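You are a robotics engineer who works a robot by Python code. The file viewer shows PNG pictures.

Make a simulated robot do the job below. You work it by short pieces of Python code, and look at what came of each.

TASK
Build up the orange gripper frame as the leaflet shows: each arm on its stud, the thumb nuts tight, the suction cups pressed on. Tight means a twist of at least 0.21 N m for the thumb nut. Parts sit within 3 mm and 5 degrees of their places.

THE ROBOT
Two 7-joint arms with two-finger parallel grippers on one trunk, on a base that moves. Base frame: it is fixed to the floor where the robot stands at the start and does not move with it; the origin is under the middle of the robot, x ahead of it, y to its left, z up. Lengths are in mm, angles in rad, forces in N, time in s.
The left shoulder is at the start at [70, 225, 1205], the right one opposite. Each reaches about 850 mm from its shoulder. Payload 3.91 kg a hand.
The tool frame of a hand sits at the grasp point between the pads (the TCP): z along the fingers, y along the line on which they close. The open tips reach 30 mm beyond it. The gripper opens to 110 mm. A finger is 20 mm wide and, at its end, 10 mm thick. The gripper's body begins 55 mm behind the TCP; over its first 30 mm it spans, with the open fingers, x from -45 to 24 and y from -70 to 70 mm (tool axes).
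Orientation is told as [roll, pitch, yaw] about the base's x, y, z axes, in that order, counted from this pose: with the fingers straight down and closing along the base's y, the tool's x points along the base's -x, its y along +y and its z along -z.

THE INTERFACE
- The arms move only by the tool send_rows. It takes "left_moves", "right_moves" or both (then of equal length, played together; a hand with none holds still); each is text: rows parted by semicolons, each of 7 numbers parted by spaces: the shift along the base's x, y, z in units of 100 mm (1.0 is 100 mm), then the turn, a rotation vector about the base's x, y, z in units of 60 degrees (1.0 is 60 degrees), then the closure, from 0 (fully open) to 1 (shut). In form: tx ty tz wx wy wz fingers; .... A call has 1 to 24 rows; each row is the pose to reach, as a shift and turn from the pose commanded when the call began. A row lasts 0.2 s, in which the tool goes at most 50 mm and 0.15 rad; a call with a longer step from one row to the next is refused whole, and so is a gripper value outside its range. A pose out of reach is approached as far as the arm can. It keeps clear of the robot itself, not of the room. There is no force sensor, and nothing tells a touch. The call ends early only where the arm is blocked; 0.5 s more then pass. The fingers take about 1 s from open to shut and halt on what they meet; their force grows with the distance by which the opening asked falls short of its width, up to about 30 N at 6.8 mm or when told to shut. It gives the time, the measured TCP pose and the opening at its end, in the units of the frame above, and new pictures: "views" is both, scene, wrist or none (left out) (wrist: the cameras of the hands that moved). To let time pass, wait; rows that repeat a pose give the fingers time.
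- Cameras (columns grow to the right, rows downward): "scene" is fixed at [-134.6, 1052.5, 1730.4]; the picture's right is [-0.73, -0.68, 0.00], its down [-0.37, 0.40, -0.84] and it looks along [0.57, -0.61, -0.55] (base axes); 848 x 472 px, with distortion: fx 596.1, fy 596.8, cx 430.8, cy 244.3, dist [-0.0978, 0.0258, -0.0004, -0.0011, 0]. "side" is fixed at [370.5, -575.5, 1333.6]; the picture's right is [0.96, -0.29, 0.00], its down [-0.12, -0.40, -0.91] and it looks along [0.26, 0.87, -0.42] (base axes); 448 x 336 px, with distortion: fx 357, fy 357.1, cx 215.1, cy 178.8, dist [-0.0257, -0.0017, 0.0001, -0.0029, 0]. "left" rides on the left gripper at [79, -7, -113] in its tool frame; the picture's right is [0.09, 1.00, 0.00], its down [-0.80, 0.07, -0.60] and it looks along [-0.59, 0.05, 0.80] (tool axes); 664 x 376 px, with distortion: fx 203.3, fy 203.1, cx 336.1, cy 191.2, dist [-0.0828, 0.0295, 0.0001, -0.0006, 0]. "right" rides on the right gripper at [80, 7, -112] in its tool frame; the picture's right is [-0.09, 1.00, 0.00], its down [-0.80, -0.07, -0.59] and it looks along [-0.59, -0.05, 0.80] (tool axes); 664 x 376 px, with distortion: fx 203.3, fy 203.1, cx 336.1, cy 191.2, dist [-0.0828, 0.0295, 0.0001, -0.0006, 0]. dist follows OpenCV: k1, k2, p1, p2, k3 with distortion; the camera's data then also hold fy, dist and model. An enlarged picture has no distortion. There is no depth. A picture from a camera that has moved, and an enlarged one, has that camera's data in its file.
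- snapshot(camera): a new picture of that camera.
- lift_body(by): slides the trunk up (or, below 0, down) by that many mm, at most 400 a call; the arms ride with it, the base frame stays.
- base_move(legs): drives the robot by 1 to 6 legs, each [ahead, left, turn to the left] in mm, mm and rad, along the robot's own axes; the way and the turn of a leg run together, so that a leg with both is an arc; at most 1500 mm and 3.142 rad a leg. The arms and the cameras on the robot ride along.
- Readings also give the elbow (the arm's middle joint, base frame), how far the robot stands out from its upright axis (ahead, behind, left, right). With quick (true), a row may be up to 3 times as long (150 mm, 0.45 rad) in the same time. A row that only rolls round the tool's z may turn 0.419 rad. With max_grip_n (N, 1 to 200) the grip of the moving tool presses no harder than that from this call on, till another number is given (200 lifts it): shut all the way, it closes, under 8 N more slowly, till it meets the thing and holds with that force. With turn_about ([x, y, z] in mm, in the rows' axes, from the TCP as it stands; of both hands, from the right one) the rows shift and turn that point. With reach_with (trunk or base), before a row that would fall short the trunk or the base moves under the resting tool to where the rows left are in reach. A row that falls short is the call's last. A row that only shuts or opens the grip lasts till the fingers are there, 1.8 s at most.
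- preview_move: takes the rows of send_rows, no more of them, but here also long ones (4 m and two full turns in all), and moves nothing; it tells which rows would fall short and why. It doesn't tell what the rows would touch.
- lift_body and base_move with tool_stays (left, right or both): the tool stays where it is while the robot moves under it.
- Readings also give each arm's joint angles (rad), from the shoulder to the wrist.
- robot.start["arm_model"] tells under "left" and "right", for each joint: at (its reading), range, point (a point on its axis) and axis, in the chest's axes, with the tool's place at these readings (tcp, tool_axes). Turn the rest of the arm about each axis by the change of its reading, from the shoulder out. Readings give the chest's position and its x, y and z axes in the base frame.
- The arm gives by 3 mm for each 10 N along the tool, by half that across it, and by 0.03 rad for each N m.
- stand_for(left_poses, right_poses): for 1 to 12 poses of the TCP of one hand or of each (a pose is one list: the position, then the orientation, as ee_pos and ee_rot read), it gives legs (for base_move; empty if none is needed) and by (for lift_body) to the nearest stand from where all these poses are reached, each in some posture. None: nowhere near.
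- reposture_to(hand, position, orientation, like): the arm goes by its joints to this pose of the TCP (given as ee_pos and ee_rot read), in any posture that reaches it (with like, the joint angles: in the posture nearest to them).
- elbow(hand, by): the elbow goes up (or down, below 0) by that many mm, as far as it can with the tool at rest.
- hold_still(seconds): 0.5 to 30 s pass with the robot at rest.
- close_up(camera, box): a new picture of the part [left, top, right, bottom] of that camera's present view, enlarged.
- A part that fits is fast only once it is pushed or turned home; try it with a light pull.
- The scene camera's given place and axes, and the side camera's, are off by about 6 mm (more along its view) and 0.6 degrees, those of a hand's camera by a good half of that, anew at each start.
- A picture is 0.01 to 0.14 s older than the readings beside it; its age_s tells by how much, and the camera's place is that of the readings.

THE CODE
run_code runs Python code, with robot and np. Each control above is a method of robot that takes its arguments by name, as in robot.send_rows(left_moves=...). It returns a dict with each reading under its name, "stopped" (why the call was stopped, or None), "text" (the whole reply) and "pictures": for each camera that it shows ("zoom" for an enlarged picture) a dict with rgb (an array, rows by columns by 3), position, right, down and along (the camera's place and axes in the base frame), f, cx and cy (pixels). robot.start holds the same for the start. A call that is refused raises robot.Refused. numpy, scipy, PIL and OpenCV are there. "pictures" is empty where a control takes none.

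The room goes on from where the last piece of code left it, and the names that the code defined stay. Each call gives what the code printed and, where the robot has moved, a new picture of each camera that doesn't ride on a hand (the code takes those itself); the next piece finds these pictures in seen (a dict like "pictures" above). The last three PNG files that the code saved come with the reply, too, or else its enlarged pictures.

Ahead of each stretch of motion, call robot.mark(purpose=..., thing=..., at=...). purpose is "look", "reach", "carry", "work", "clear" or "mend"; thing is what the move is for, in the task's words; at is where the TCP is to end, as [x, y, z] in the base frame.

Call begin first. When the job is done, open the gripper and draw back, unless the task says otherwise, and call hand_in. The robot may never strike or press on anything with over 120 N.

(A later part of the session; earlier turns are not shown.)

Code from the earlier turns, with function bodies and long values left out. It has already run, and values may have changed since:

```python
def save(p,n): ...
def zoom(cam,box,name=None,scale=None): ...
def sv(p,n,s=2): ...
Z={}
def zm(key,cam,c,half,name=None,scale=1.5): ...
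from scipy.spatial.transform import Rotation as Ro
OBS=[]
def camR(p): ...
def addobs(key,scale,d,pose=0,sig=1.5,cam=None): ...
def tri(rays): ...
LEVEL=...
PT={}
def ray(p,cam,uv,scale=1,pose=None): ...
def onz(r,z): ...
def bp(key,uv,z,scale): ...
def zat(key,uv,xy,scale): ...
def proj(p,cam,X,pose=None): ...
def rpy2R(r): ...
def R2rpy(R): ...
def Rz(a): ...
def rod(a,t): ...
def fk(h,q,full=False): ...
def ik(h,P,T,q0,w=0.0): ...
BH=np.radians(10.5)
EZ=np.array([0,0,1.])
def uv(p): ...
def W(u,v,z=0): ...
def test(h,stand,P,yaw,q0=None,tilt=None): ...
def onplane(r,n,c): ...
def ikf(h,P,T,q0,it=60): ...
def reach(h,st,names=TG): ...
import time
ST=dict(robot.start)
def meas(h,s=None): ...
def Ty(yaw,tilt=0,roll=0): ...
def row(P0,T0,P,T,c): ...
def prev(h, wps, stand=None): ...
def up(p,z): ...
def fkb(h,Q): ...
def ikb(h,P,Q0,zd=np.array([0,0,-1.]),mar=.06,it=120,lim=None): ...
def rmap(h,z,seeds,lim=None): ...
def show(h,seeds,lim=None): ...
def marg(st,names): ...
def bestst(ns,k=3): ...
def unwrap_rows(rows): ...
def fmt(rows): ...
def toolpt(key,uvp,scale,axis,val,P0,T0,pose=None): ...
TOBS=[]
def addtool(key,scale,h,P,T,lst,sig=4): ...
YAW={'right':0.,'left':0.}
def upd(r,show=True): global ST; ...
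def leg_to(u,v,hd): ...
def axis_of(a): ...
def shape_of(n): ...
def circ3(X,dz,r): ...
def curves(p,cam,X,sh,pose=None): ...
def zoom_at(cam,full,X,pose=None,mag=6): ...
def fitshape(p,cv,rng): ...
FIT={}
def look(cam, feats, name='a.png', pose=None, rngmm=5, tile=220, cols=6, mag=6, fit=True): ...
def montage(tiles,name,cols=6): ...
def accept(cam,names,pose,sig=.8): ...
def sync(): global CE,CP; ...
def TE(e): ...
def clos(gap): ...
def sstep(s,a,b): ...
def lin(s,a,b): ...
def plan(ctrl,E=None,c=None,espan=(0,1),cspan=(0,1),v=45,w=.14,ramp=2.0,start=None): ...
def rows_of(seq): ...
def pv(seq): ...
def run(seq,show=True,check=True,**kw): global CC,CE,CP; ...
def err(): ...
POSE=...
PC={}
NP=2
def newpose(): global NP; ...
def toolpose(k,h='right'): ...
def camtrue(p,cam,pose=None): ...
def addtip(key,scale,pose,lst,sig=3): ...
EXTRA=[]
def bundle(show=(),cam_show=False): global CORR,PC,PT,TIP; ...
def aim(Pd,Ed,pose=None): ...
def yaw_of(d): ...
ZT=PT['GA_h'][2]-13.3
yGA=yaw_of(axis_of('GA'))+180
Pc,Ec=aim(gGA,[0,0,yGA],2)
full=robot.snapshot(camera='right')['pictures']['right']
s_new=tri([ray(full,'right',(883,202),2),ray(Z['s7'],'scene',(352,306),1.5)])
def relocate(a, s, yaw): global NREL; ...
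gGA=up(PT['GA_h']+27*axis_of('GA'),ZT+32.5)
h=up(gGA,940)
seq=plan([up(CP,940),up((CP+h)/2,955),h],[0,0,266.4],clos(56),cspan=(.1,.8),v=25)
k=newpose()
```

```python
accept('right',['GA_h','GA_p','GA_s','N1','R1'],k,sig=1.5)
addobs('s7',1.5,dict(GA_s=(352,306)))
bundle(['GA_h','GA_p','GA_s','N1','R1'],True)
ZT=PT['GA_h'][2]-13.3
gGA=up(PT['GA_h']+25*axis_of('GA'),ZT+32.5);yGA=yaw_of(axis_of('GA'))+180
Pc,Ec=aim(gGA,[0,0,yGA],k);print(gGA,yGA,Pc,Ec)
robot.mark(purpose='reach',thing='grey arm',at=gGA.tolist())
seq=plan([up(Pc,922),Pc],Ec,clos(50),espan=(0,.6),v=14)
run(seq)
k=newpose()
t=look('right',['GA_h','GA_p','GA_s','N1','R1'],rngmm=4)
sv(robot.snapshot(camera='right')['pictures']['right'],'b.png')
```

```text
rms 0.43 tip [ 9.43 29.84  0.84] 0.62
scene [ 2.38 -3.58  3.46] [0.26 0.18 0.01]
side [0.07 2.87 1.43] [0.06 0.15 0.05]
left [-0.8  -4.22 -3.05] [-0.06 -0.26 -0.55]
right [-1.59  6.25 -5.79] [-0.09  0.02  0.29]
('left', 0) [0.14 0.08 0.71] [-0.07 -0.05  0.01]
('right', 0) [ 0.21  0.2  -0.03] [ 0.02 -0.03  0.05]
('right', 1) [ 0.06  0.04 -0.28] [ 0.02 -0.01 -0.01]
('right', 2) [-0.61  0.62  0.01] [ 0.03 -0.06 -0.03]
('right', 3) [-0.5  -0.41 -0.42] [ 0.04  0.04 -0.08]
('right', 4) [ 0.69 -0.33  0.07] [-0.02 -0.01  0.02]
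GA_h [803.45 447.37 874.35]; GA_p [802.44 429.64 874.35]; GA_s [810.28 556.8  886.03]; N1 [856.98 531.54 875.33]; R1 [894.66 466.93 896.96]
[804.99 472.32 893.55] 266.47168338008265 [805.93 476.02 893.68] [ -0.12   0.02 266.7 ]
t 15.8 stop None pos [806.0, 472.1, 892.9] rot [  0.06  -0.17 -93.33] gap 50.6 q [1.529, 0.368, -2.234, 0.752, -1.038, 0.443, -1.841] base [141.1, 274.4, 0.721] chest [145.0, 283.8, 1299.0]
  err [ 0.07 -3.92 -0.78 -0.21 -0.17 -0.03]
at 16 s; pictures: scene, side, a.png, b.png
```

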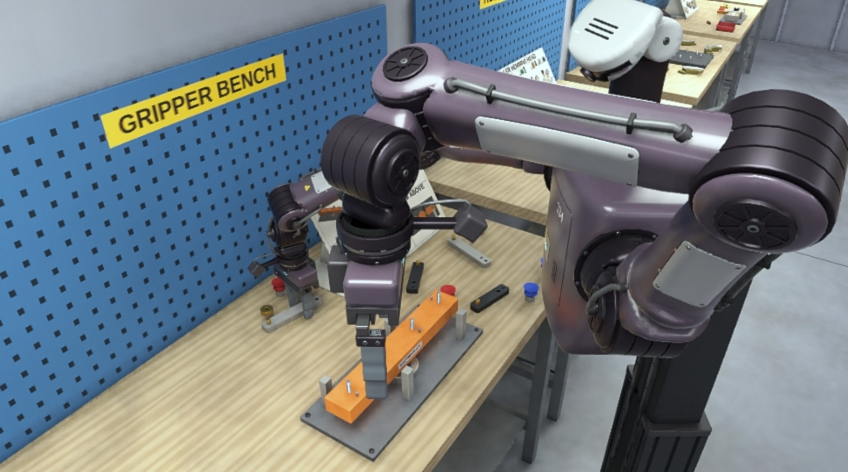

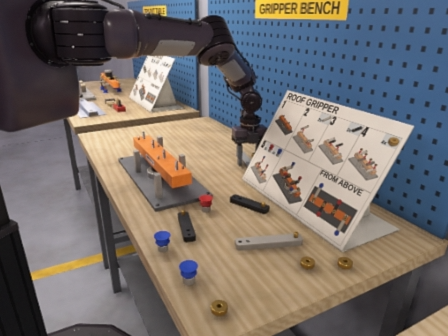

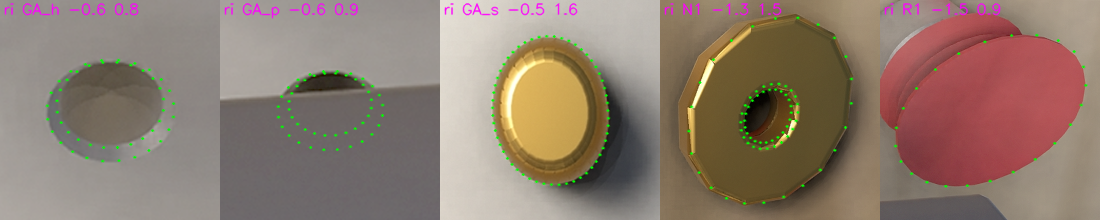

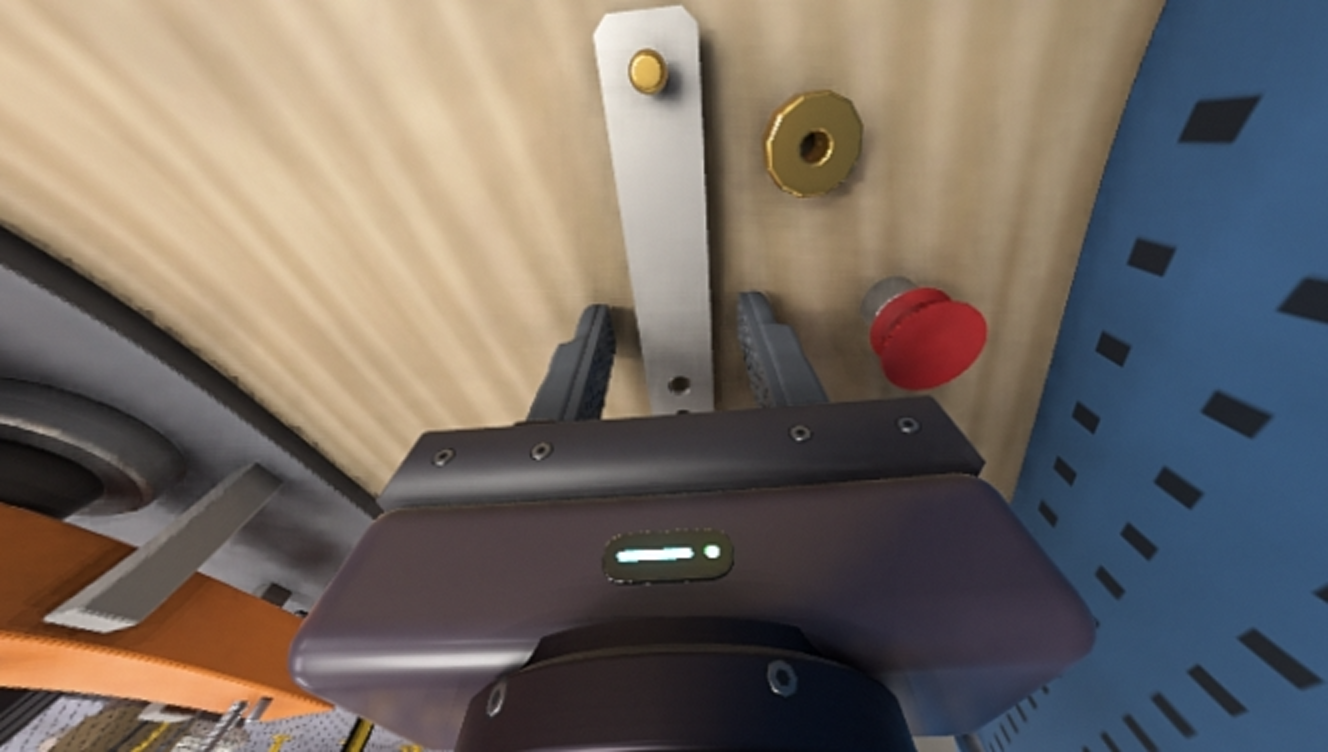

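```python
accept('right',['GA_h','GA_s','N1','R1'],k,sig=1.5)
run([(CP,CE,1.0)])
k=newpose()
t=look('right',['GA_h','GA_s','N1','R1'],rngmm=4)
bundle(['GA_h','GA_s'])
```

```text
t 16.8 stop None pos [805.9, 471.9, 892.8] rot [ -0.11  -0.17 -93.39] gap 27.4 q [1.529, 0.367, -2.236, 0.75, -1.04, 0.447, -1.841] base [141.1, 274.4, 0.721] chest [145.0, 283.7, 1299.0]
  err [-0.03 -4.12 -0.88 -0.2   0.   -0.09]
rms 0.43 tip [ 9.43 29.84  0.84] 0.62
('right', 5) [0.71 0.91 0.31] [ 0.02 -0.02  0.  ]
('right', 6) [ 0. -0. -0.] [-0.  0.  0.]
GA_h [803.38 447.16 874.34]; GA_s [810.24 556.56 885.99]
at 17 s; pictures: scene, side, a.png
```

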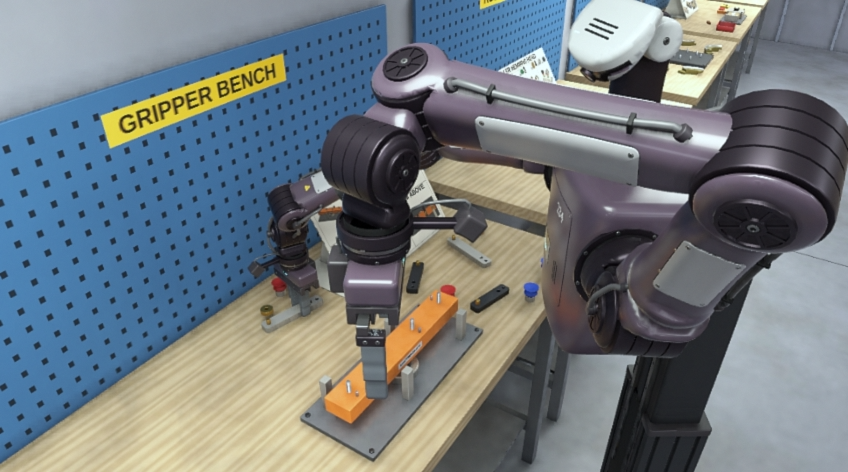

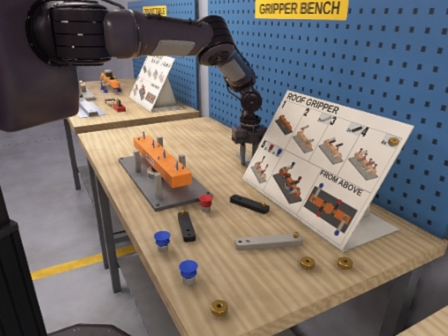

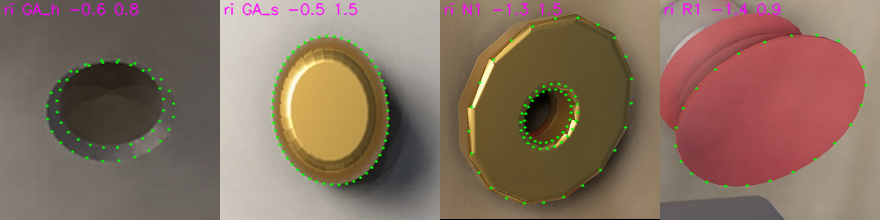

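```python
accept('right',['N1','R1'],k,sig=1.5);PC[('right',k)]=PC[('right',k-1)].copy()
def fray(cam,n,pose=None):
    p,c=FIT[cam][n][:2];return ray(p,cam,c,1,pose)
def register(a,k,fs=('_h','_s')):
    P,T=toolpose(k);H={}
    for f in fs: H[f]=onz(fray('right',a+f,k),PT[a+f][2])
    d=H['_s']-H['_h'];d[2]=0;L=np.linalg.norm(d);d/=L
    H['_p']=H['_h']-18*d
    out={f:T.T@(X-P) for f,X in H.items()};out['F']=T.T@np.array([d,np.cross(EZ,d),EZ]).T
    print('in tool',{f:out[f] for f in H},'L',L);return out
HELD=register('GA',k)
def barU():
    v=PT['T1']-PT['T4'];v[2]=0;v/=np.linalg.norm(v);return np.array([v[1],-v[0],0])
def place_pose(stud,sgn,ztop,H=None):
    # TCP pose that puts the held arm's hole on the stud, its top face at ztop
    H=H or HELD;d=sgn*barU();T=np.array([d,np.cross(EZ,d),EZ]).T@H['F'].T
    e=np.degrees(R2rpy(T));e[2]%=360
    return up(PT[stud],ztop)-T@H['_h'],e
ZB=PT['po1'][2];TA=13.3
Pd,Ed=place_pose('T1',1,PT['T1'][2]+TA+6);print(Pd,Ed,ZB)
Pc,Ec=aim(Pd,Ed,k)
robot.mark(purpose='carry',thing='grey arm',at=place_pose('T1',1,ZB+TA)[0].tolist())
seq=plan([up(CP,985),up(.75*CP+.25*Pc,1045),up(Pc,1055),Pc],Ec,1.0,espan=(.22,.9),v=42)
print(len(seq));run(seq)
k=newpose()
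def heldw(k,fs,pre='H'):
    P,T=toolpose(k);return {pre+f:P+T@HELD[f] for f in fs}
t=look('right',{**heldw(k,['_h','_s']),**{n:PT[n] for n in['T2','P2','T3','P3','T4','P4']}},rngmm=4,name=None,tile=190)
t+=look('scene',{**heldw(k,['_h','_p','_s']),**{n:PT[n] for n in['T1','P1']}},rngmm=4,name=None,tile=190)
t+=look('side',{**heldw(k,['_h','_p','_s']),**{n:PT[n] for n in['T1','P1']}},rngmm=4,name=None,tile=190)
montage(t,'a.png')
sv(robot.snapshot(camera='right')['pictures']['right'],'b.png')
```

```text
in tool {'_h': array([-25.78,  -1.65,  18.83]), '_s': array([83.94, -1.25,  6.9 ]), '_p': array([-43.78,  -1.72,  18.88])} L 109.74828312115112
[ 499.79  607.96 1007.75] [ -0.09  -0.15 190.77] 943.4061782458303
15
t 20.9 stop None pos [496.6, 607.2, 1007.7] rot [  -0.23   -0.4  -169.19] gap 27.4 q [1.808, 0.112, -1.97, 1.48, -1.211, 0.269, 0.332] base [141.1, 274.4, 0.721] chest [143.4, 283.7, 1298.5]
  err [-2.5  -3.97 -0.63 -0.09  0.26 -0.05]
T4 outside
P4 outside
at 21 s; pictures: scene, side, a.png, b.png
```

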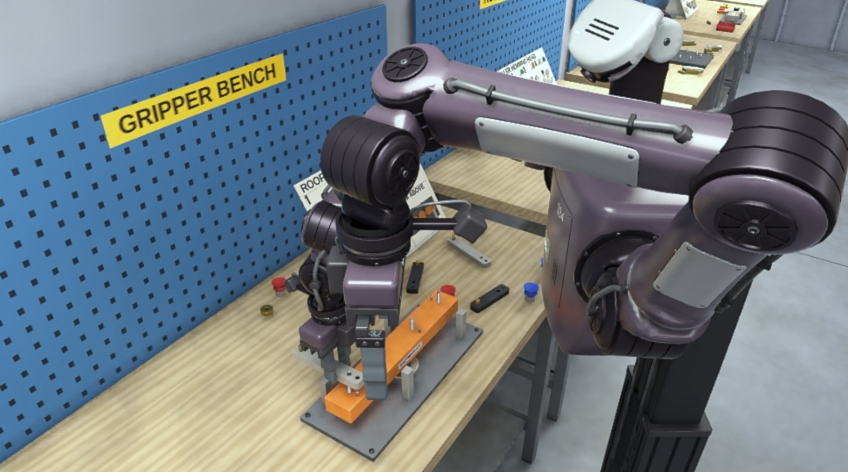

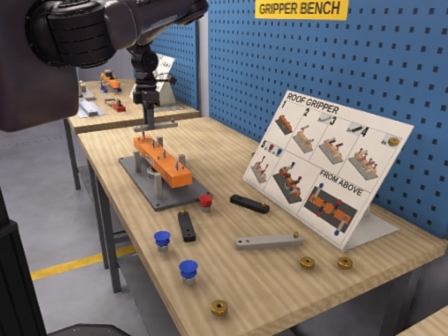

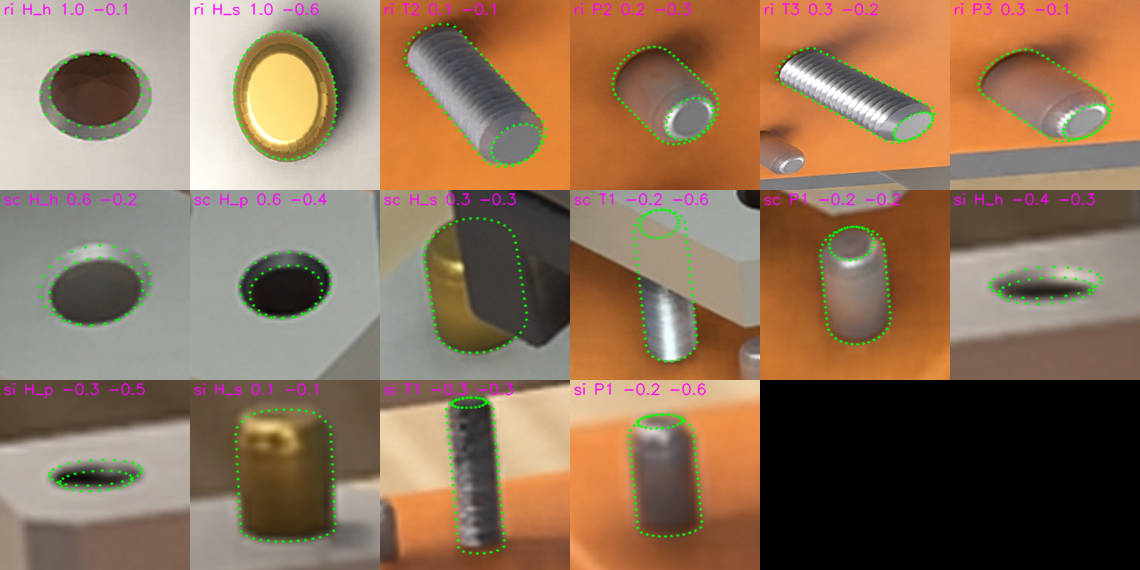

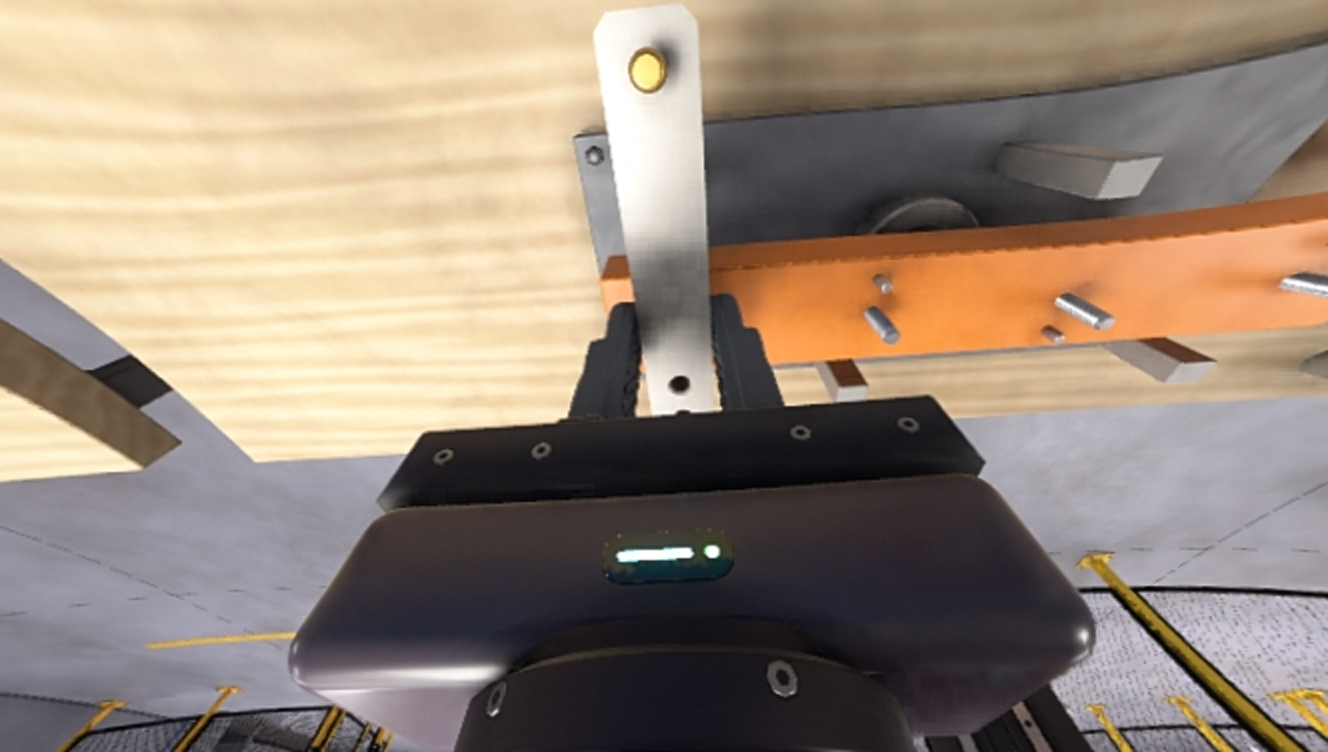

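```python
for o in OBS:
    if o['pose']==0: o['s']*=1.6
def accept_held(cam,fs,pose,tag,sig=1.0):
    for f in fs:
        p,c=FIT[cam]['H'+f][:2];Z['tmp']=p;n='@%s%s'%(tag,f)
        PT.setdefault(n,HELD[f].copy());addobs('tmp',1,{n:c},pose=pose,sig=sig,cam=cam);OBS[-1]['key']=cam+str(pose)
def arm_con(tag,L):
    def f(X):
        h,p,s=[X['@'+tag+f] for f in('_h','_p','_s')];d=(h-p)/np.linalg.norm(h-p)
        n=np.array([0,0,-1.]);n=n-(n@d)*d;n/=np.linalg.norm(n)
        return [(np.linalg.norm(h-p)-18)/.1,*((s-(h+L*d+11.65*n))/np.array([.2,.25,.15]))]
    return f
accept('right',['T2','P2','T3','P3'],k,sig=1.5);accept_held('right',['_h','_s'],k,'GA',1.5)
accept('scene',['P1'],k,sig=.6);accept_held('scene',['_h','_p'],k,'GA',.6)
accept('side',['T1','P1'],k,sig=.5);accept_held('side',['_h','_p','_s'],k,'GA',.6)
t=look('scene',['T3','P3','T4','P4'],rngmm=2,name=None,tile=160)
t+=look('side',['T2','P2','T3','P3','T4','P4'],rngmm=2,name=None,tile=160);montage(t,'a.png',5)
accept('scene',['T3','P3','T4','P4'],k,sig=.6);accept('side',['T2','P2','T3','P3','T4','P4'],k,sig=.5)
EXTRA.append(arm_con('GA',110))
def frame_con(X):
    v=(X['T1']-X['T4'])/3;u=np.cross(v,EZ);u/=np.linalg.norm(u);r=[]
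    r+=list((X['T2']-X['T4']-2*v)[:2]/.08)+list((X['T3']-X['T4']-v)[:2]/.08)
    for i,s in zip('1234',(-1,1,-1,1)): r+=list((X['P'+i]-X['T'+i]-18*s*u)[:2]/.08)
    return r
EXTRA.append(frame_con)
t0=time.time();bundle(['@GA_h','@GA_p','@GA_s','T1','P1','T4','po1'],True);print(time.time()-t0)
def held_from(tag):
    h,p,s=[PT['@'+tag+f] for f in('_h','_p','_s')];d=s-h;n=np.array([0,0,-1.])
    d=d-11.65*n;d/=np.linalg.norm(d);n=n-(n@d)*d;n/=np.linalg.norm(n)
    return {'_h':h.copy(),'_p':p.copy(),'_s':s.copy(),'F':np.array([d,np.cross(n,d),n]).T}
H2=held_from('GA');P,T=toolpose(k);print('hole-stud',P+T@H2['_h']-PT['T1'],'pin',P+T@H2['_p']-PT['P1'],'spigot',P+T@H2['_s'],'F',H2['F']*57.3,HELD['F']*57.3)
```

```text
rms 0.37 tip [ 9.44 29.84  0.86] 0.62
scene [ 2.08 -3.98  3.88] [0.24 0.2  0.02]
side [-0.56  3.52  2.26] [0.07 0.18 0.06]
left [-0.88 -4.21 -3.12] [-0.05 -0.24 -0.52]
right [-1.51  6.35 -5.88] [-0.07 -0.01  0.31]
('left', 0) [ 0.09 -0.13  0.65] [-0.07 -0.05 -0.  ]
('right', 0) [0.1  0.14 0.02] [ 0.03 -0.01  0.05]
('right', 1) [ 0.18  0.07 -0.27] [ 0.04  0.   -0.01]
('right', 2) [-0.82  0.23 -0.13] [ 0.   -0.01 -0.06]
('right', 3) [-0.93 -0.82 -0.49] [ 0.03  0.05 -0.08]
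('right', 4) [ 0.41 -0.8  -0.09] [-0.04  0.01  0.01]
('right', 5) [0.55 0.7  0.25] [ 0.02 -0.02  0.01]
('right', 6) [0.67 0.63 0.01] [ 0.01 -0.01 -0.02]
('right', 7) [-0.35  0.1   0.11] [-0.02 -0.02  0.03]
@GA_h [-25.73  -0.81  18.79]; @GA_p [-43.72  -0.91  18.78]; @GA_s [84.34 -0.21  7.14]; T1 [474.15 604.8  969.91]; P1 [456.47 601.5  954.06]; T4 [529.04 309.9  970.  ]; po1 [529.   615.1  943.34]
1.7009637355804443
hole-stud [-3.46 -1.49 19.3 ] pin [-3.47 -1.48 35.27] spigot [ 578.99  623.39 1000.11] F [[ 57.3    0.31   0.  ]
 [  0.31 -57.3    0.  ]
 [  0.    -0.   -57.3 ]] [[ 57.3    0.22  -0.15]
 [  0.22 -57.3   -0.09]
 [ -0.15   0.09 -57.3 ]]
at 21 s; pictures: a.png
```

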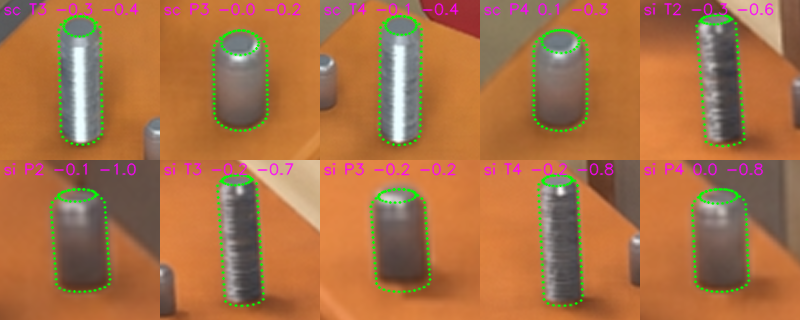

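```python
HELD=H2
Pd,Ed=place_pose('T1',1,PT['T1'][2]+TA+1.8);Pc,Ec=aim(Pd,Ed,k);print(Pc-CP,Ec-CE)
run(plan([up(Pc,CP[2]-1),Pc],Ec,v=3,ramp=1))
def survey(tag,spec,rng=3,tile=150,cols=8):
    # spec: cam -> (held features, fixed features)
    global k
    k=newpose();t=[]
    for cam,(hf,ff) in spec.items():
        t+=look(cam,{**heldw(k,hf),**{n:PT[n] for n in ff}},rngmm=rng,name=None,tile=tile)
        sg={'right':1.5,'scene':.6,'side':.6}[cam]
        accept(cam,[n for n in ff if n in FIT[cam]],k,sig=sg);accept_held(cam,[f for f in hf if 'H'+f in FIT[cam]],k,tag,sg)
    montage(t,'a.png',cols);bundle()
def report(tag,i):
    global HELD
    HELD=held_from(tag);P,T=toolpose(k);print('hole-stud',P+T@HELD['_h']-PT['T%d'%i],'pin',P+T@HELD['_p']-PT['P%d'%i],'tilt',np.degrees((T@HELD['F'])[:2,2]),'top z',(P+T@HELD['_h'])[2]-PT['po1'][2])
survey('GA',{'right':(['_h','_s'],['T2','P2','T3','P3']),'scene':(['_h','_p'],[]),'side':(['_h','_p','_s'],[])});report('GA',1)
```

```text
[ 3.32  1.55 -4.02] [0.21 0.39 0.02]
t 21.7 stop None pos [501.7, 609.3, 1004.6] rot [   0.06    0.23 -169.19] gap 27.4 q [1.805, 0.108, -1.981, 1.471, -1.211, 0.262, 0.325] base [141.1, 274.4, 0.721] chest [143.1, 283.9, 1298.5]
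  err [-0.73 -3.41  0.3  -0.12  0.01 -0.07]
rms 0.60 tip [ 9.44 29.82  0.87] 0.63
 out right7 @GA_s [3.73 5.52]
 out right8 @GA_h [-2.56 -1.87]
 out right8 @GA_s [-3.66 -3.29]
('right', 7) [0.14 0.72 0.25] [-0.12 -0.04 -0.07]
('right', 8) [-0.59 -1.04 -0.24] [0.16 0.02 0.12]

hole-stud [ 1.05 -1.26 15.52] pin [ 1.06 -1.29 31.31] tilt [-0.17 -0.13] top z 42.099510713729956
at 22 s; pictures: scene, side, a.png
```

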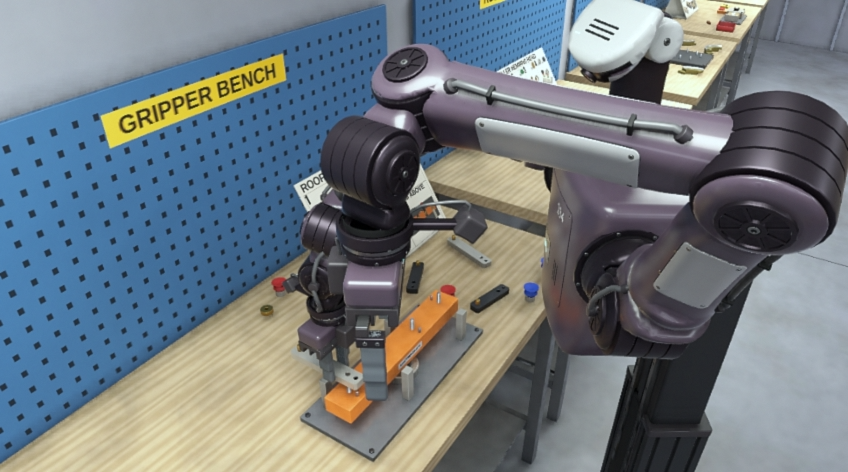

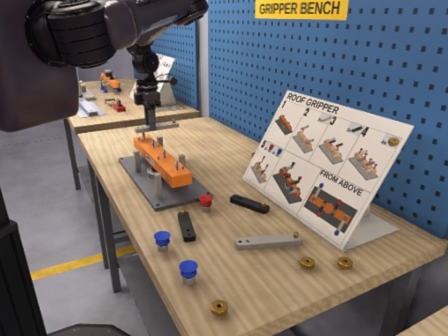

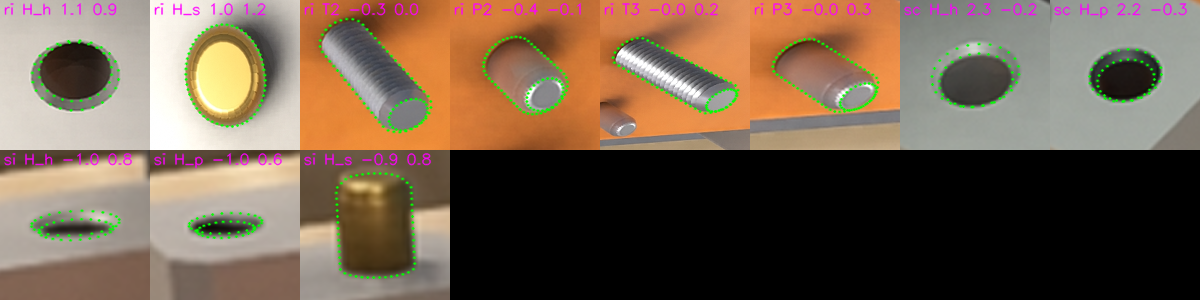

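```python
for kk in range(0,NP+1):
    os_=[o for o in OBS if o['cam']=='right' and o['pose']==kk]
    if os_:
        o=os_[0];P,T=POSE[('right',kk)];print(kk,T.T@(o['pos']-P),np.degrees(Ro.from_matrix(T.T@o['R']).as_rotvec()),[(q['n'],round(q['x']*140,2),round(q['y']*140,2)) for q in os_ if q['n'][0]=='@'])
for i in range(3):
    r=robot.snapshot(camera='right');print(r['pictures']['right']['position'],r.get('right_ee_pos'))
```

```text
0 [  80.4     7.42 -111.78] [-27.58 -30.17  91.48] []
1 [  81.28    6.72 -111.65] [-27.6  -30.07  91.48] []
2 [  79.76    7.37 -110.56] [-27.8  -30.31  91.34] []
3 [  80.      8.08 -111.01] [-27.68 -30.29  91.35] []
4 [  80.86    5.9  -110.59] [-27.58 -30.16  91.37] []
5 [  80.25    6.03 -111.44] [-27.55 -30.27  91.47] []
6 [  80.36    5.81 -111.45] [-27.68 -30.21  91.46] []
7 [  80.28    6.88 -112.19] [-27.53 -30.1   91.52] [('@GA_h', np.float64(2.73), np.float64(1.01)), ('@GA_s', np.float64(-8.83), np.float64(-112.26))]
8 [  79.36    7.54 -112.28] [-27.66 -30.07  91.61] [('@GA_h', np.float64(2.75), np.float64(0.99)), ('@GA_s', np.float64(-8.88), np.float64(-112.27))]
[ 580.6  616.8 1117.2] None
[ 580.6  616.8 1117.2] None
[ 580.6  616.8 1117.2] None
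at 22 s; pictures: none, as the robot has not moved
```

```python
MP=np.array([80.3,6.9,-111.5]);MR=Ro.from_rotvec(np.radians([-27.63,-30.2,91.45])).as_matrix()
def tool_from_cam(pos,R):
    T=R@MR.T;return np.array(pos,float)-T@MP,T
for kk in range(0,NP+1):
    o=[o for o in OBS if o['cam']=='right' and o['pose']==kk][0];POSE[('right',kk)]=tool_from_cam(o['pos'],o['R']);PC[('right',kk)]=np.zeros(6)
for o in TOBS:
    if o['cam']=='right': o['pos']=MP.copy();o['R']=MR.copy()
def newpose():
    global NP
    p=robot.snapshot(camera='right')['pictures']['right'];NP+=1;POSE[('right',NP)]=tool_from_cam(p['position'],camR(p));return NP
bundle(['@GA_h','@GA_p','@GA_s','T1','po1'],True);report('GA',1)
for kk in (7,8): print(toolpose(kk)[0],np.degrees(R2rpy(toolpose(kk)[1])))
print(CP,CE)
```

```text
rms 0.35 tip [ 9.49 29.84  0.74] 0.38
scene [ 1.72 -3.67  4.34] [0.24 0.22 0.05]
side [-0.78  3.37  1.75] [0.04 0.2  0.09]
left [-0.84 -4.24 -2.8 ] [-0.05 -0.25 -0.51]
right [-0.96  6.3  -5.45] [-0.07 -0.03  0.31]
('left', 0) [ 0.05 -0.13  0.64] [-0.07 -0.05 -0.01]
('right', 0) [-0.17 -0.19  0.11] [0.03 0.   0.03]
('right', 1) [ 0.29 -0.29 -0.29] [ 0.03 -0.01 -0.02]
('right', 2) [-0.96  0.48  0.  ] [-0.01 -0.03 -0.07]
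('right', 3) [-0.97 -0.71 -0.47] [ 0.03  0.05 -0.07]
('right', 4) [ 0.4  -0.73 -0.09] [-0.04  0.01  0.02]
('right', 5) [0.52 0.78 0.26] [ 0.02 -0.02  0.02]
('right', 6) [0.64 0.71 0.01] [ 0.01 -0.01 -0.02]
('right', 7) [0.04 0.59 0.18] [-0.04 -0.02  0.02]
('right', 8) [ 0.03 -0.31 -0.29] [ 0.06 -0.01  0.05]
@GA_h [-26.28  -0.22  19.62]; @GA_p [-44.26  -0.3   19.57]; @GA_s [83.85  0.23  8.3 ]; T1 [474.35 604.75 969.59]; po1 [529.25 614.97 943.  ]
hole-stud [ 1.   -1.39 15.61] pin [ 1.   -1.37 31.4 ] tilt [-0.17  0.11] top z 42.195995888095126
[ 496.86  607.87 1008.39] [  -0.17   -0.26 -169.22]
[ 501.09  608.08 1004.97] [   0.14    0.31 -169.25]
[ 502.43  612.71 1004.3 ] [ -0.06   0.26 190.88]
at 22 s; pictures: none, as the robot has not moved
```

```python
Pd,Ed=place_pose('T1',1,PT['T1'][2]+TA-10);Pc,Ec=aim(Pd,CE,k)
P,T=toolpose(k);dxy=-(P+T@HELD['_h']-PT['T1']);Pc=up(CP+dxy,Pc[2]);print(Pc-CP)
z0=CP[2]
run([(up(Pc,z),CE.copy(),1.0) for z in (z0-.5,z0-1.5,z0-3.5,z0-6.5,z0-9.5,Pc[2])])
survey('GA',{'right':(['_h','_s'],['T2','P2','T3','P3']),'scene':(['_h','_p'],[]),'side':(['_h','_p','_s'],[])});report('GA',1)
print(toolpose(k)[0]-CP)
```

```text
[ -1.     1.39 -12.38]
t 23.3 stop None pos [501.0, 610.1, 992.9] rot [   0.06   -0.06 -169.25] gap 27.4 q [1.78, 0.101, -1.991, 1.45, -1.196, 0.251, 0.316] base [141.0, 274.4, 0.721] chest [143.1, 284.1, 1297.9]
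  err [-0.43 -4.    0.98 -0.17  0.29 -0.13]
rms 0.35 tip [ 9.5  29.85  0.76] 0.39
('right', 8) [-0.19 -0.4  -0.1 ] [0.05 0.02 0.05]
('right', 9) [ 1.11  0.44 -1.03] [ 0.08 -0.07  0.02]

hole-stud [ 0.48 -0.07  4.43] pin [ 0.49 -0.08 20.31] tilt [0.11 0.1 ] top z 31.02586856621906
[-0.99 -4.74  1.92]
at 23 s; pictures: scene, side, a.png
```

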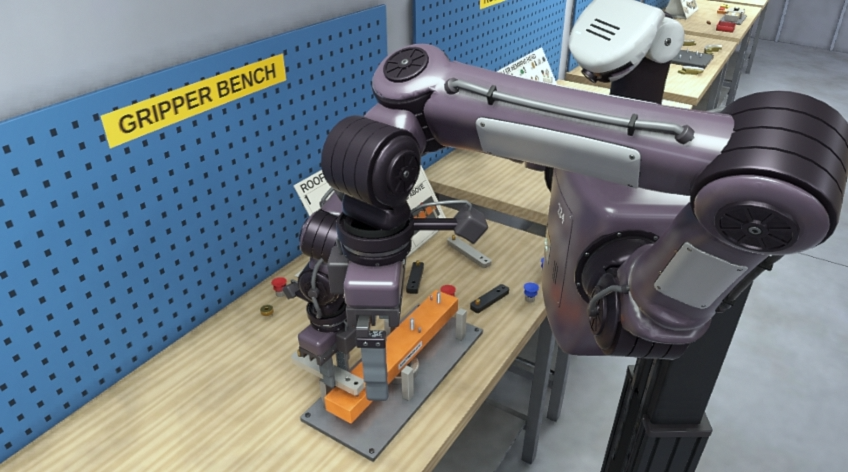

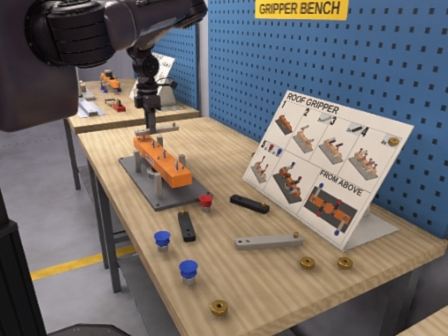

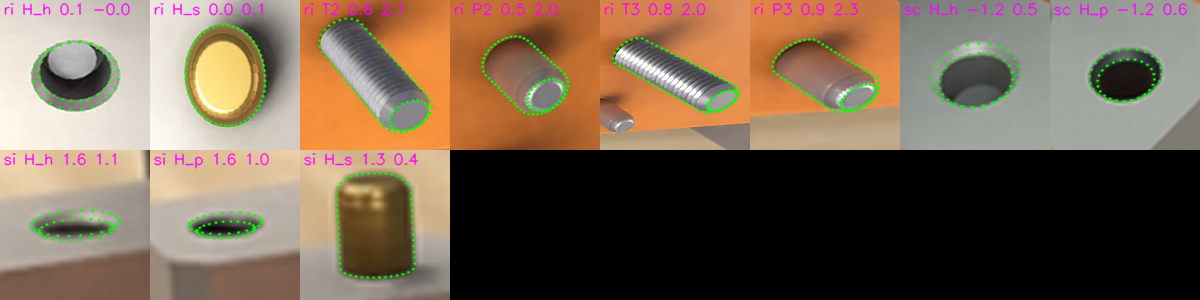

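```python
robot.mark(purpose='work',thing='grey arm',at=place_pose('T1',1,ZB+TA)[0].tolist())
z0=CP[2];Pc=CP+[-.4,0,0]
run([(up(Pc,z0-d),CE.copy(),1.0) for d in (3,6,9,12,15,18,20.5,21.5)])
survey('GA',{'right':(['_h','_s'],['T2','P2','T3','P3']),'scene':(['_p'],[]),'side':(['_p','_s'],[])});report('GA',1)
print(toolpose(k)[0]-CP)
zm('d7','side',(155,140),38,'b.png',2);zm('s7','scene',(335,385),70,'c.png',1.2);
```

```text
t 25.0 stop None pos [500.2, 610.9, 976.6] rot [   0.      0.06 -169.25] gap 27.4 q [1.763, 0.082, -2.026, 1.431, -1.159, 0.246, 0.319] base [141.1, 274.4, 0.721] chest [141.1, 282.1, 1296.7]
  err [-0.83 -3.2   6.18 -0.09  0.19 -0.13]
rms 0.35 tip [ 9.5  29.85  0.79] 0.39
('right', 9) [ 0.97  0.45 -1.08] [ 0.06 -0.08  0.02]
('right', 10) [0.6  0.01 0.12] [0.08 0.02 0.01]

hole-stud [  0.24   0.19 -11.9 ] pin [0.24 0.19 3.94] tilt [ 0.05 -0.  ] top z 14.69169354466817
[-1.02 -4.53  7.08]
d7 (333, 448, 3) 2081.2 574.2 395.7
s7 (475, 848, 3) 3547.5 1001.8 -605.2
at 25 s; pictures: scene, side, a.png, b.png, c.png
```

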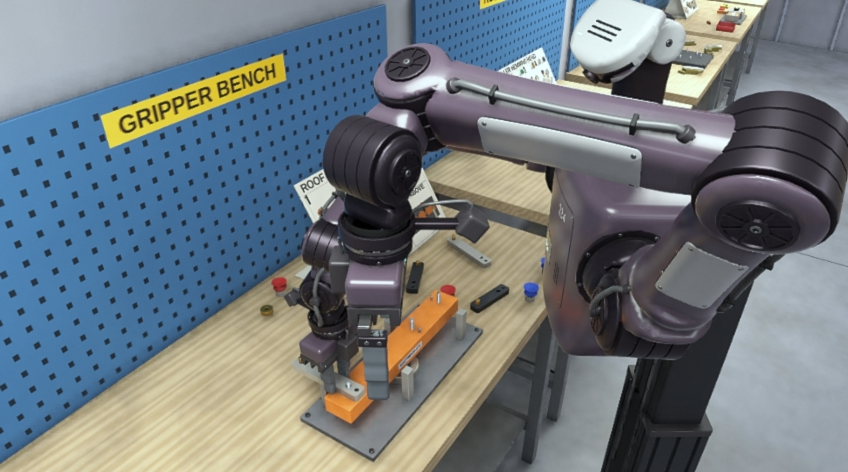

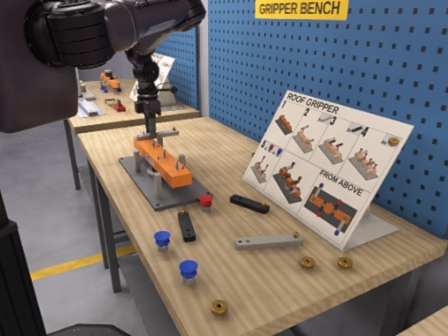

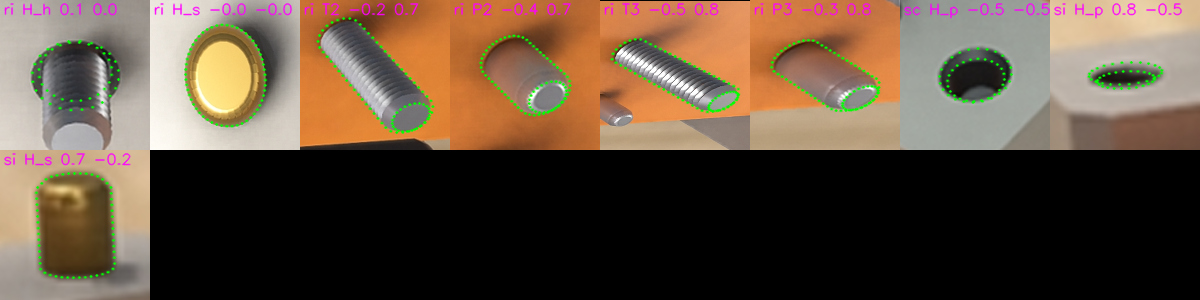

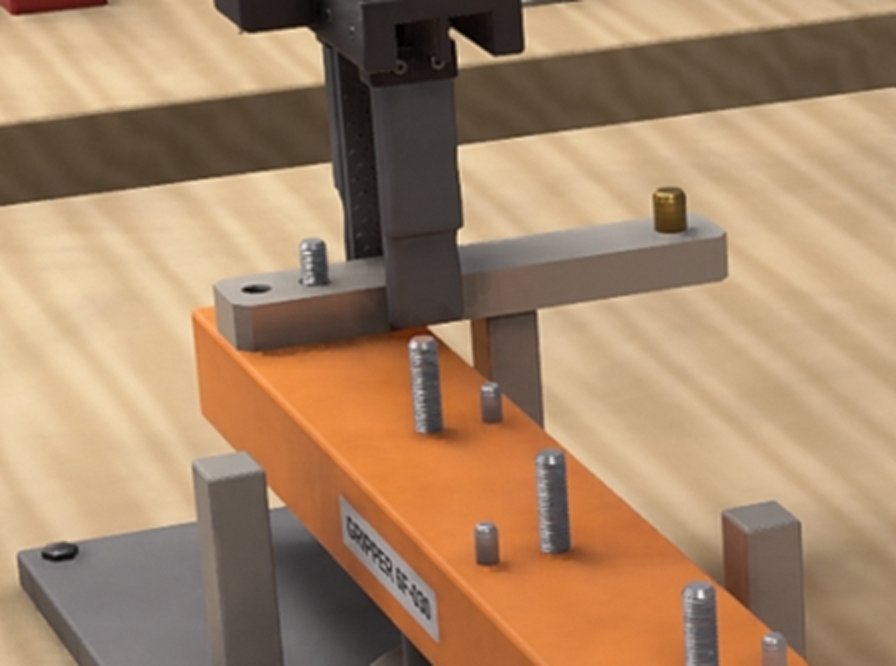

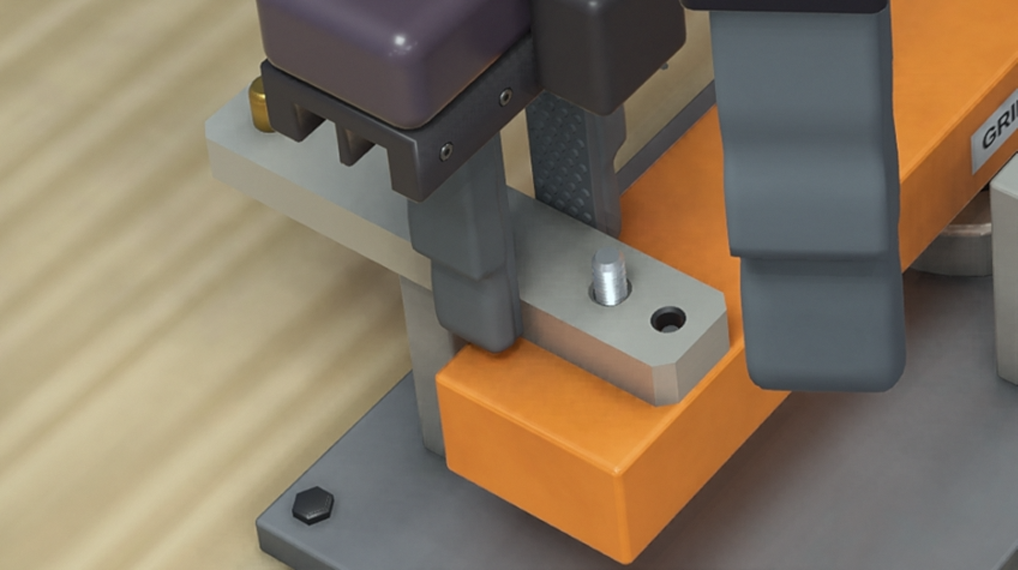

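```python
TA=14.0;ZB=PT['T1'][2]-26;ZT=PT['GB_h'][2]-14;print(ZB,ZT)
def base_to(u,v,hd):
    global CP,CE
    h0=ST['robot x, y, heading'][2];e0=err()
    r=robot.base_move(legs=[leg_to(u,v,hd)]);YAW['right']+=np.degrees(r['robot x, y, heading'][2]-h0);upd(r);sync();print(uv(ST['robot x, y, heading']),np.degrees(ST['robot x, y, heading'][2]-BH))
    if r['stopped']: raise RuntimeError(r['text'])
robot.mark(purpose='clear',thing='grey arm',at=up(CP,1060).tolist())
p1=CP+[0,0,5];c1=clos(52)
seq=[(p1,CE.copy(),1.0),(p1,CE.copy(),c1)]+plan([up(p1,1020),up(p1+[10,-15,0],1060)],v=35,start=(p1,CE.copy(),c1))
run(seq)
gGB=up(PT['GB_h']+25*axis_of('GB'),ZT+32.8);yGB=yaw_of(axis_of('GB'));h=up(gGB,942)
robot.mark(purpose='reach',thing='grey arm',at=gGB.tolist())
base_to(192,250,6)
seq=plan([up(.4*CP+.6*h,1070),up(h,1020),h],[0,0,yGB],clos(54),espan=(0,.95),w=.2)
print(len(seq));run(seq,quick=True)
k=newpose()
t=look('right',['GB_h','GB_p','GB_s','N2','N3','U1','U2','KB_h','KB_p','KB_s','R2'],rngmm=5,tile=160)
sv(robot.snapshot(camera='right')['pictures']['right'],'b.png',1.5)
```

```text
943.8784209616255 860.03064547661
t 27.4 stop None pos [510.7, 594.8, 1061.7] rot [   0.11    0.06 -169.25] gap 51.7 q [1.958, 0.162, -1.993, 1.557, -1.218, 0.382, 0.342] base [141.1, 274.4, 0.721] chest [142.4, 283.4, 1300.1]
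  err [-0.33 -4.3   1.7  -0.21  0.16 -0.13]
t 29.2 stop None pos [610.9, 419.6, 1061.3] rot [  0.     0.11 166.27] gap 51.7 q [1.958, 0.161, -1.993, 1.555, -1.22, 0.382, 0.342] base [142.6, 285.9, 0.29] chest [145.7, 289.1, 1299.9]
[192.31 255.13] 6.115776058793872
18
t 34.0 stop None pos [656.6, 28.3, 940.9] rot [ 0.    0.23 -8.94] gap 53.5 q [1.833, 1.262, -2.199, 1.798, -1.182, -0.005, 2.529] base [142.6, 285.9, 0.29] chest [146.0, 285.8, 1298.3]
  err [ 1.16 -2.6  -1.1   0.04  0.23  0.12]
U1 outside
U2 outside
KB_h outside
KB_p outside
KB_s outside
R2 outside
at 34 s; pictures: scene, side, a.png, b.png
```

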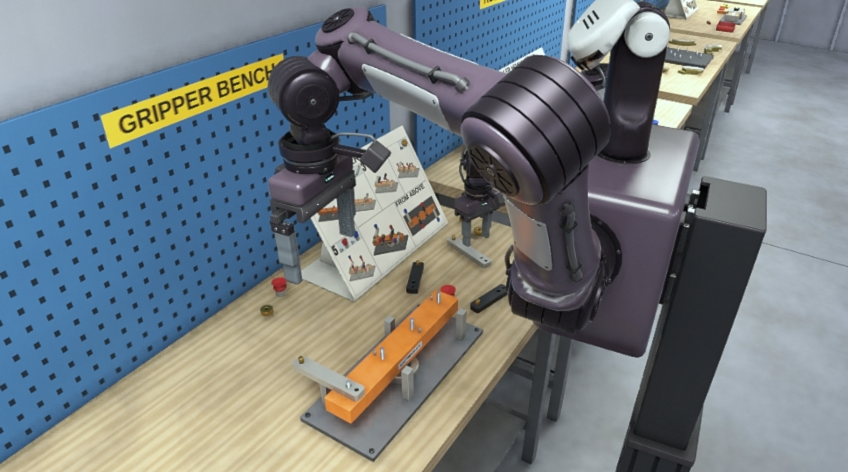

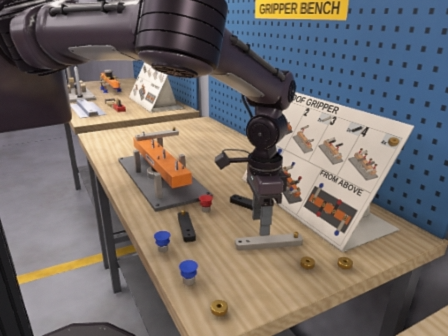

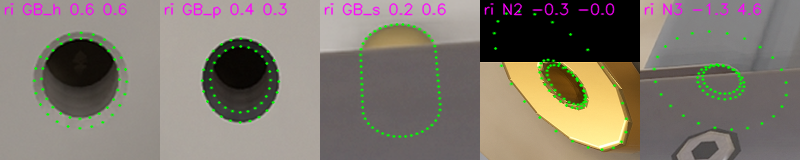

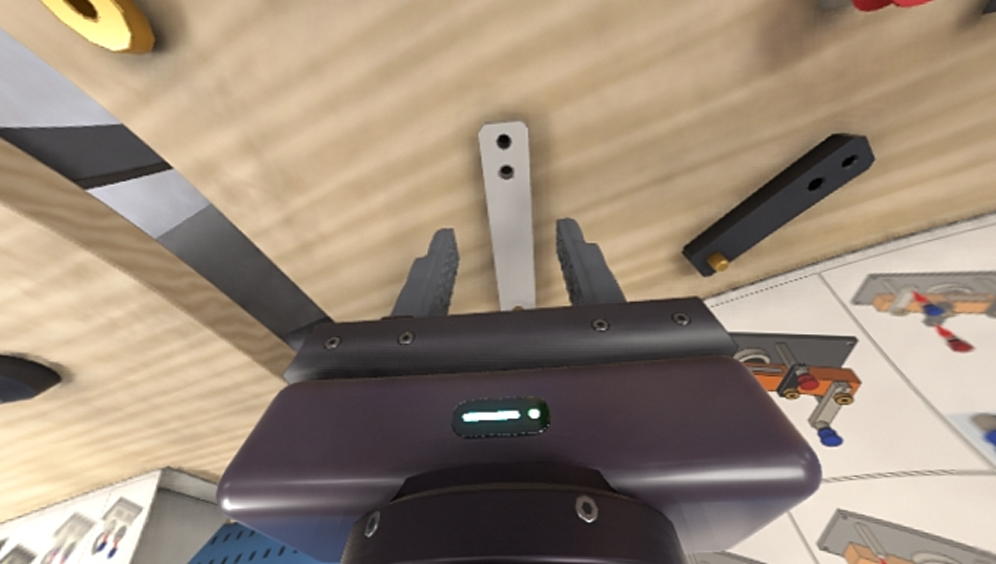

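```python
accept('right',['GB_h','GB_p'],k,sig=1.5);accept('right',['N2'],k,sig=4)
t=look('right',['KA_h','KA_p','KA_s'],rngmm=3,tile=150,name=None);accept('right',['KA_h','KA_p','KA_s'],k,sig=2)
bundle(['GB_h','GB_s'])
ZT=PT['GB_h'][2]-14
gGB=up(PT['GB_h']+25*axis_of('GB'),ZT+32.8);yGB=yaw_of(axis_of('GB'))
Pc,Ec=aim(gGB,[0,0,yGB],k);print(Pc-CP,Ec)
run(plan([up(Pc,922),Pc],Ec,clos(48),espan=(0,.6),v=15))
k=newpose()
t+=look('right',['GB_h','GB_p','KA_h','KA_p','KA_s'],rngmm=4,tile=150,name=None);montage(t,'a.png',8)
def offs(cam,n,pose=None): return onz(fray(cam,n,pose),PT[n][2])-PT[n]
print([offs('right',n) for n in FIT['right']])
if np.linalg.norm(offs('right','GB_h')-offs('right','GB_p'))<.7 and np.linalg.norm(offs('right','GB_h'))<3:
    accept('right',list(FIT['right']),k,sig=2);run([(CP,CE,1.0)])
```

```text
rms 0.35 tip [ 9.5  29.85  0.78] 0.41
('right', 10) [ 0.61 -0.    0.16] [0.08 0.02 0.01]
('right', 11) [-0.25 -0.2  -0.38] [-0.01 -0.    0.05]
GB_h [631.    35.07 874.14]; GB_s [739.47  17.84 885.84]
[ -0.01   2.92 -48.58] [-0.13 -0.2  -9.04]
t 35.5 stop None pos [654.3, 32.9, 893.8] rot [-0.06  0.17 -9.11] gap 48.4 q [1.667, 1.21, -2.162, 1.735, -1.072, -0.045, 2.522] base [142.6, 285.9, 0.29] chest [145.8, 287.1, 1296.9]
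  err [-1.13 -0.93  0.38  0.13  0.36 -0.07]
[array([-0.81,  0.23,  0.  ]), array([-0.81,  0.27,  0.  ]), array([-1.2 , -0.78,  0.  ]), array([-1.19, -0.92,  0.  ]), array([-1.35, -0.55,  0.  ])]
t 36.5 stop None pos [653.9, 33.0, 894.0] rot [-0.29  0.   -9.  ] gap 27.5 q [1.667, 1.21, -2.161, 1.74, -1.073, -0.052, 2.525] base [142.6, 285.9, 0.29] chest [145.8, 287.0, 1296.9]
  err [-1.53 -0.83  0.58 -0.12  0.22  0.05]
at 37 s; pictures: scene, side, a.png
```

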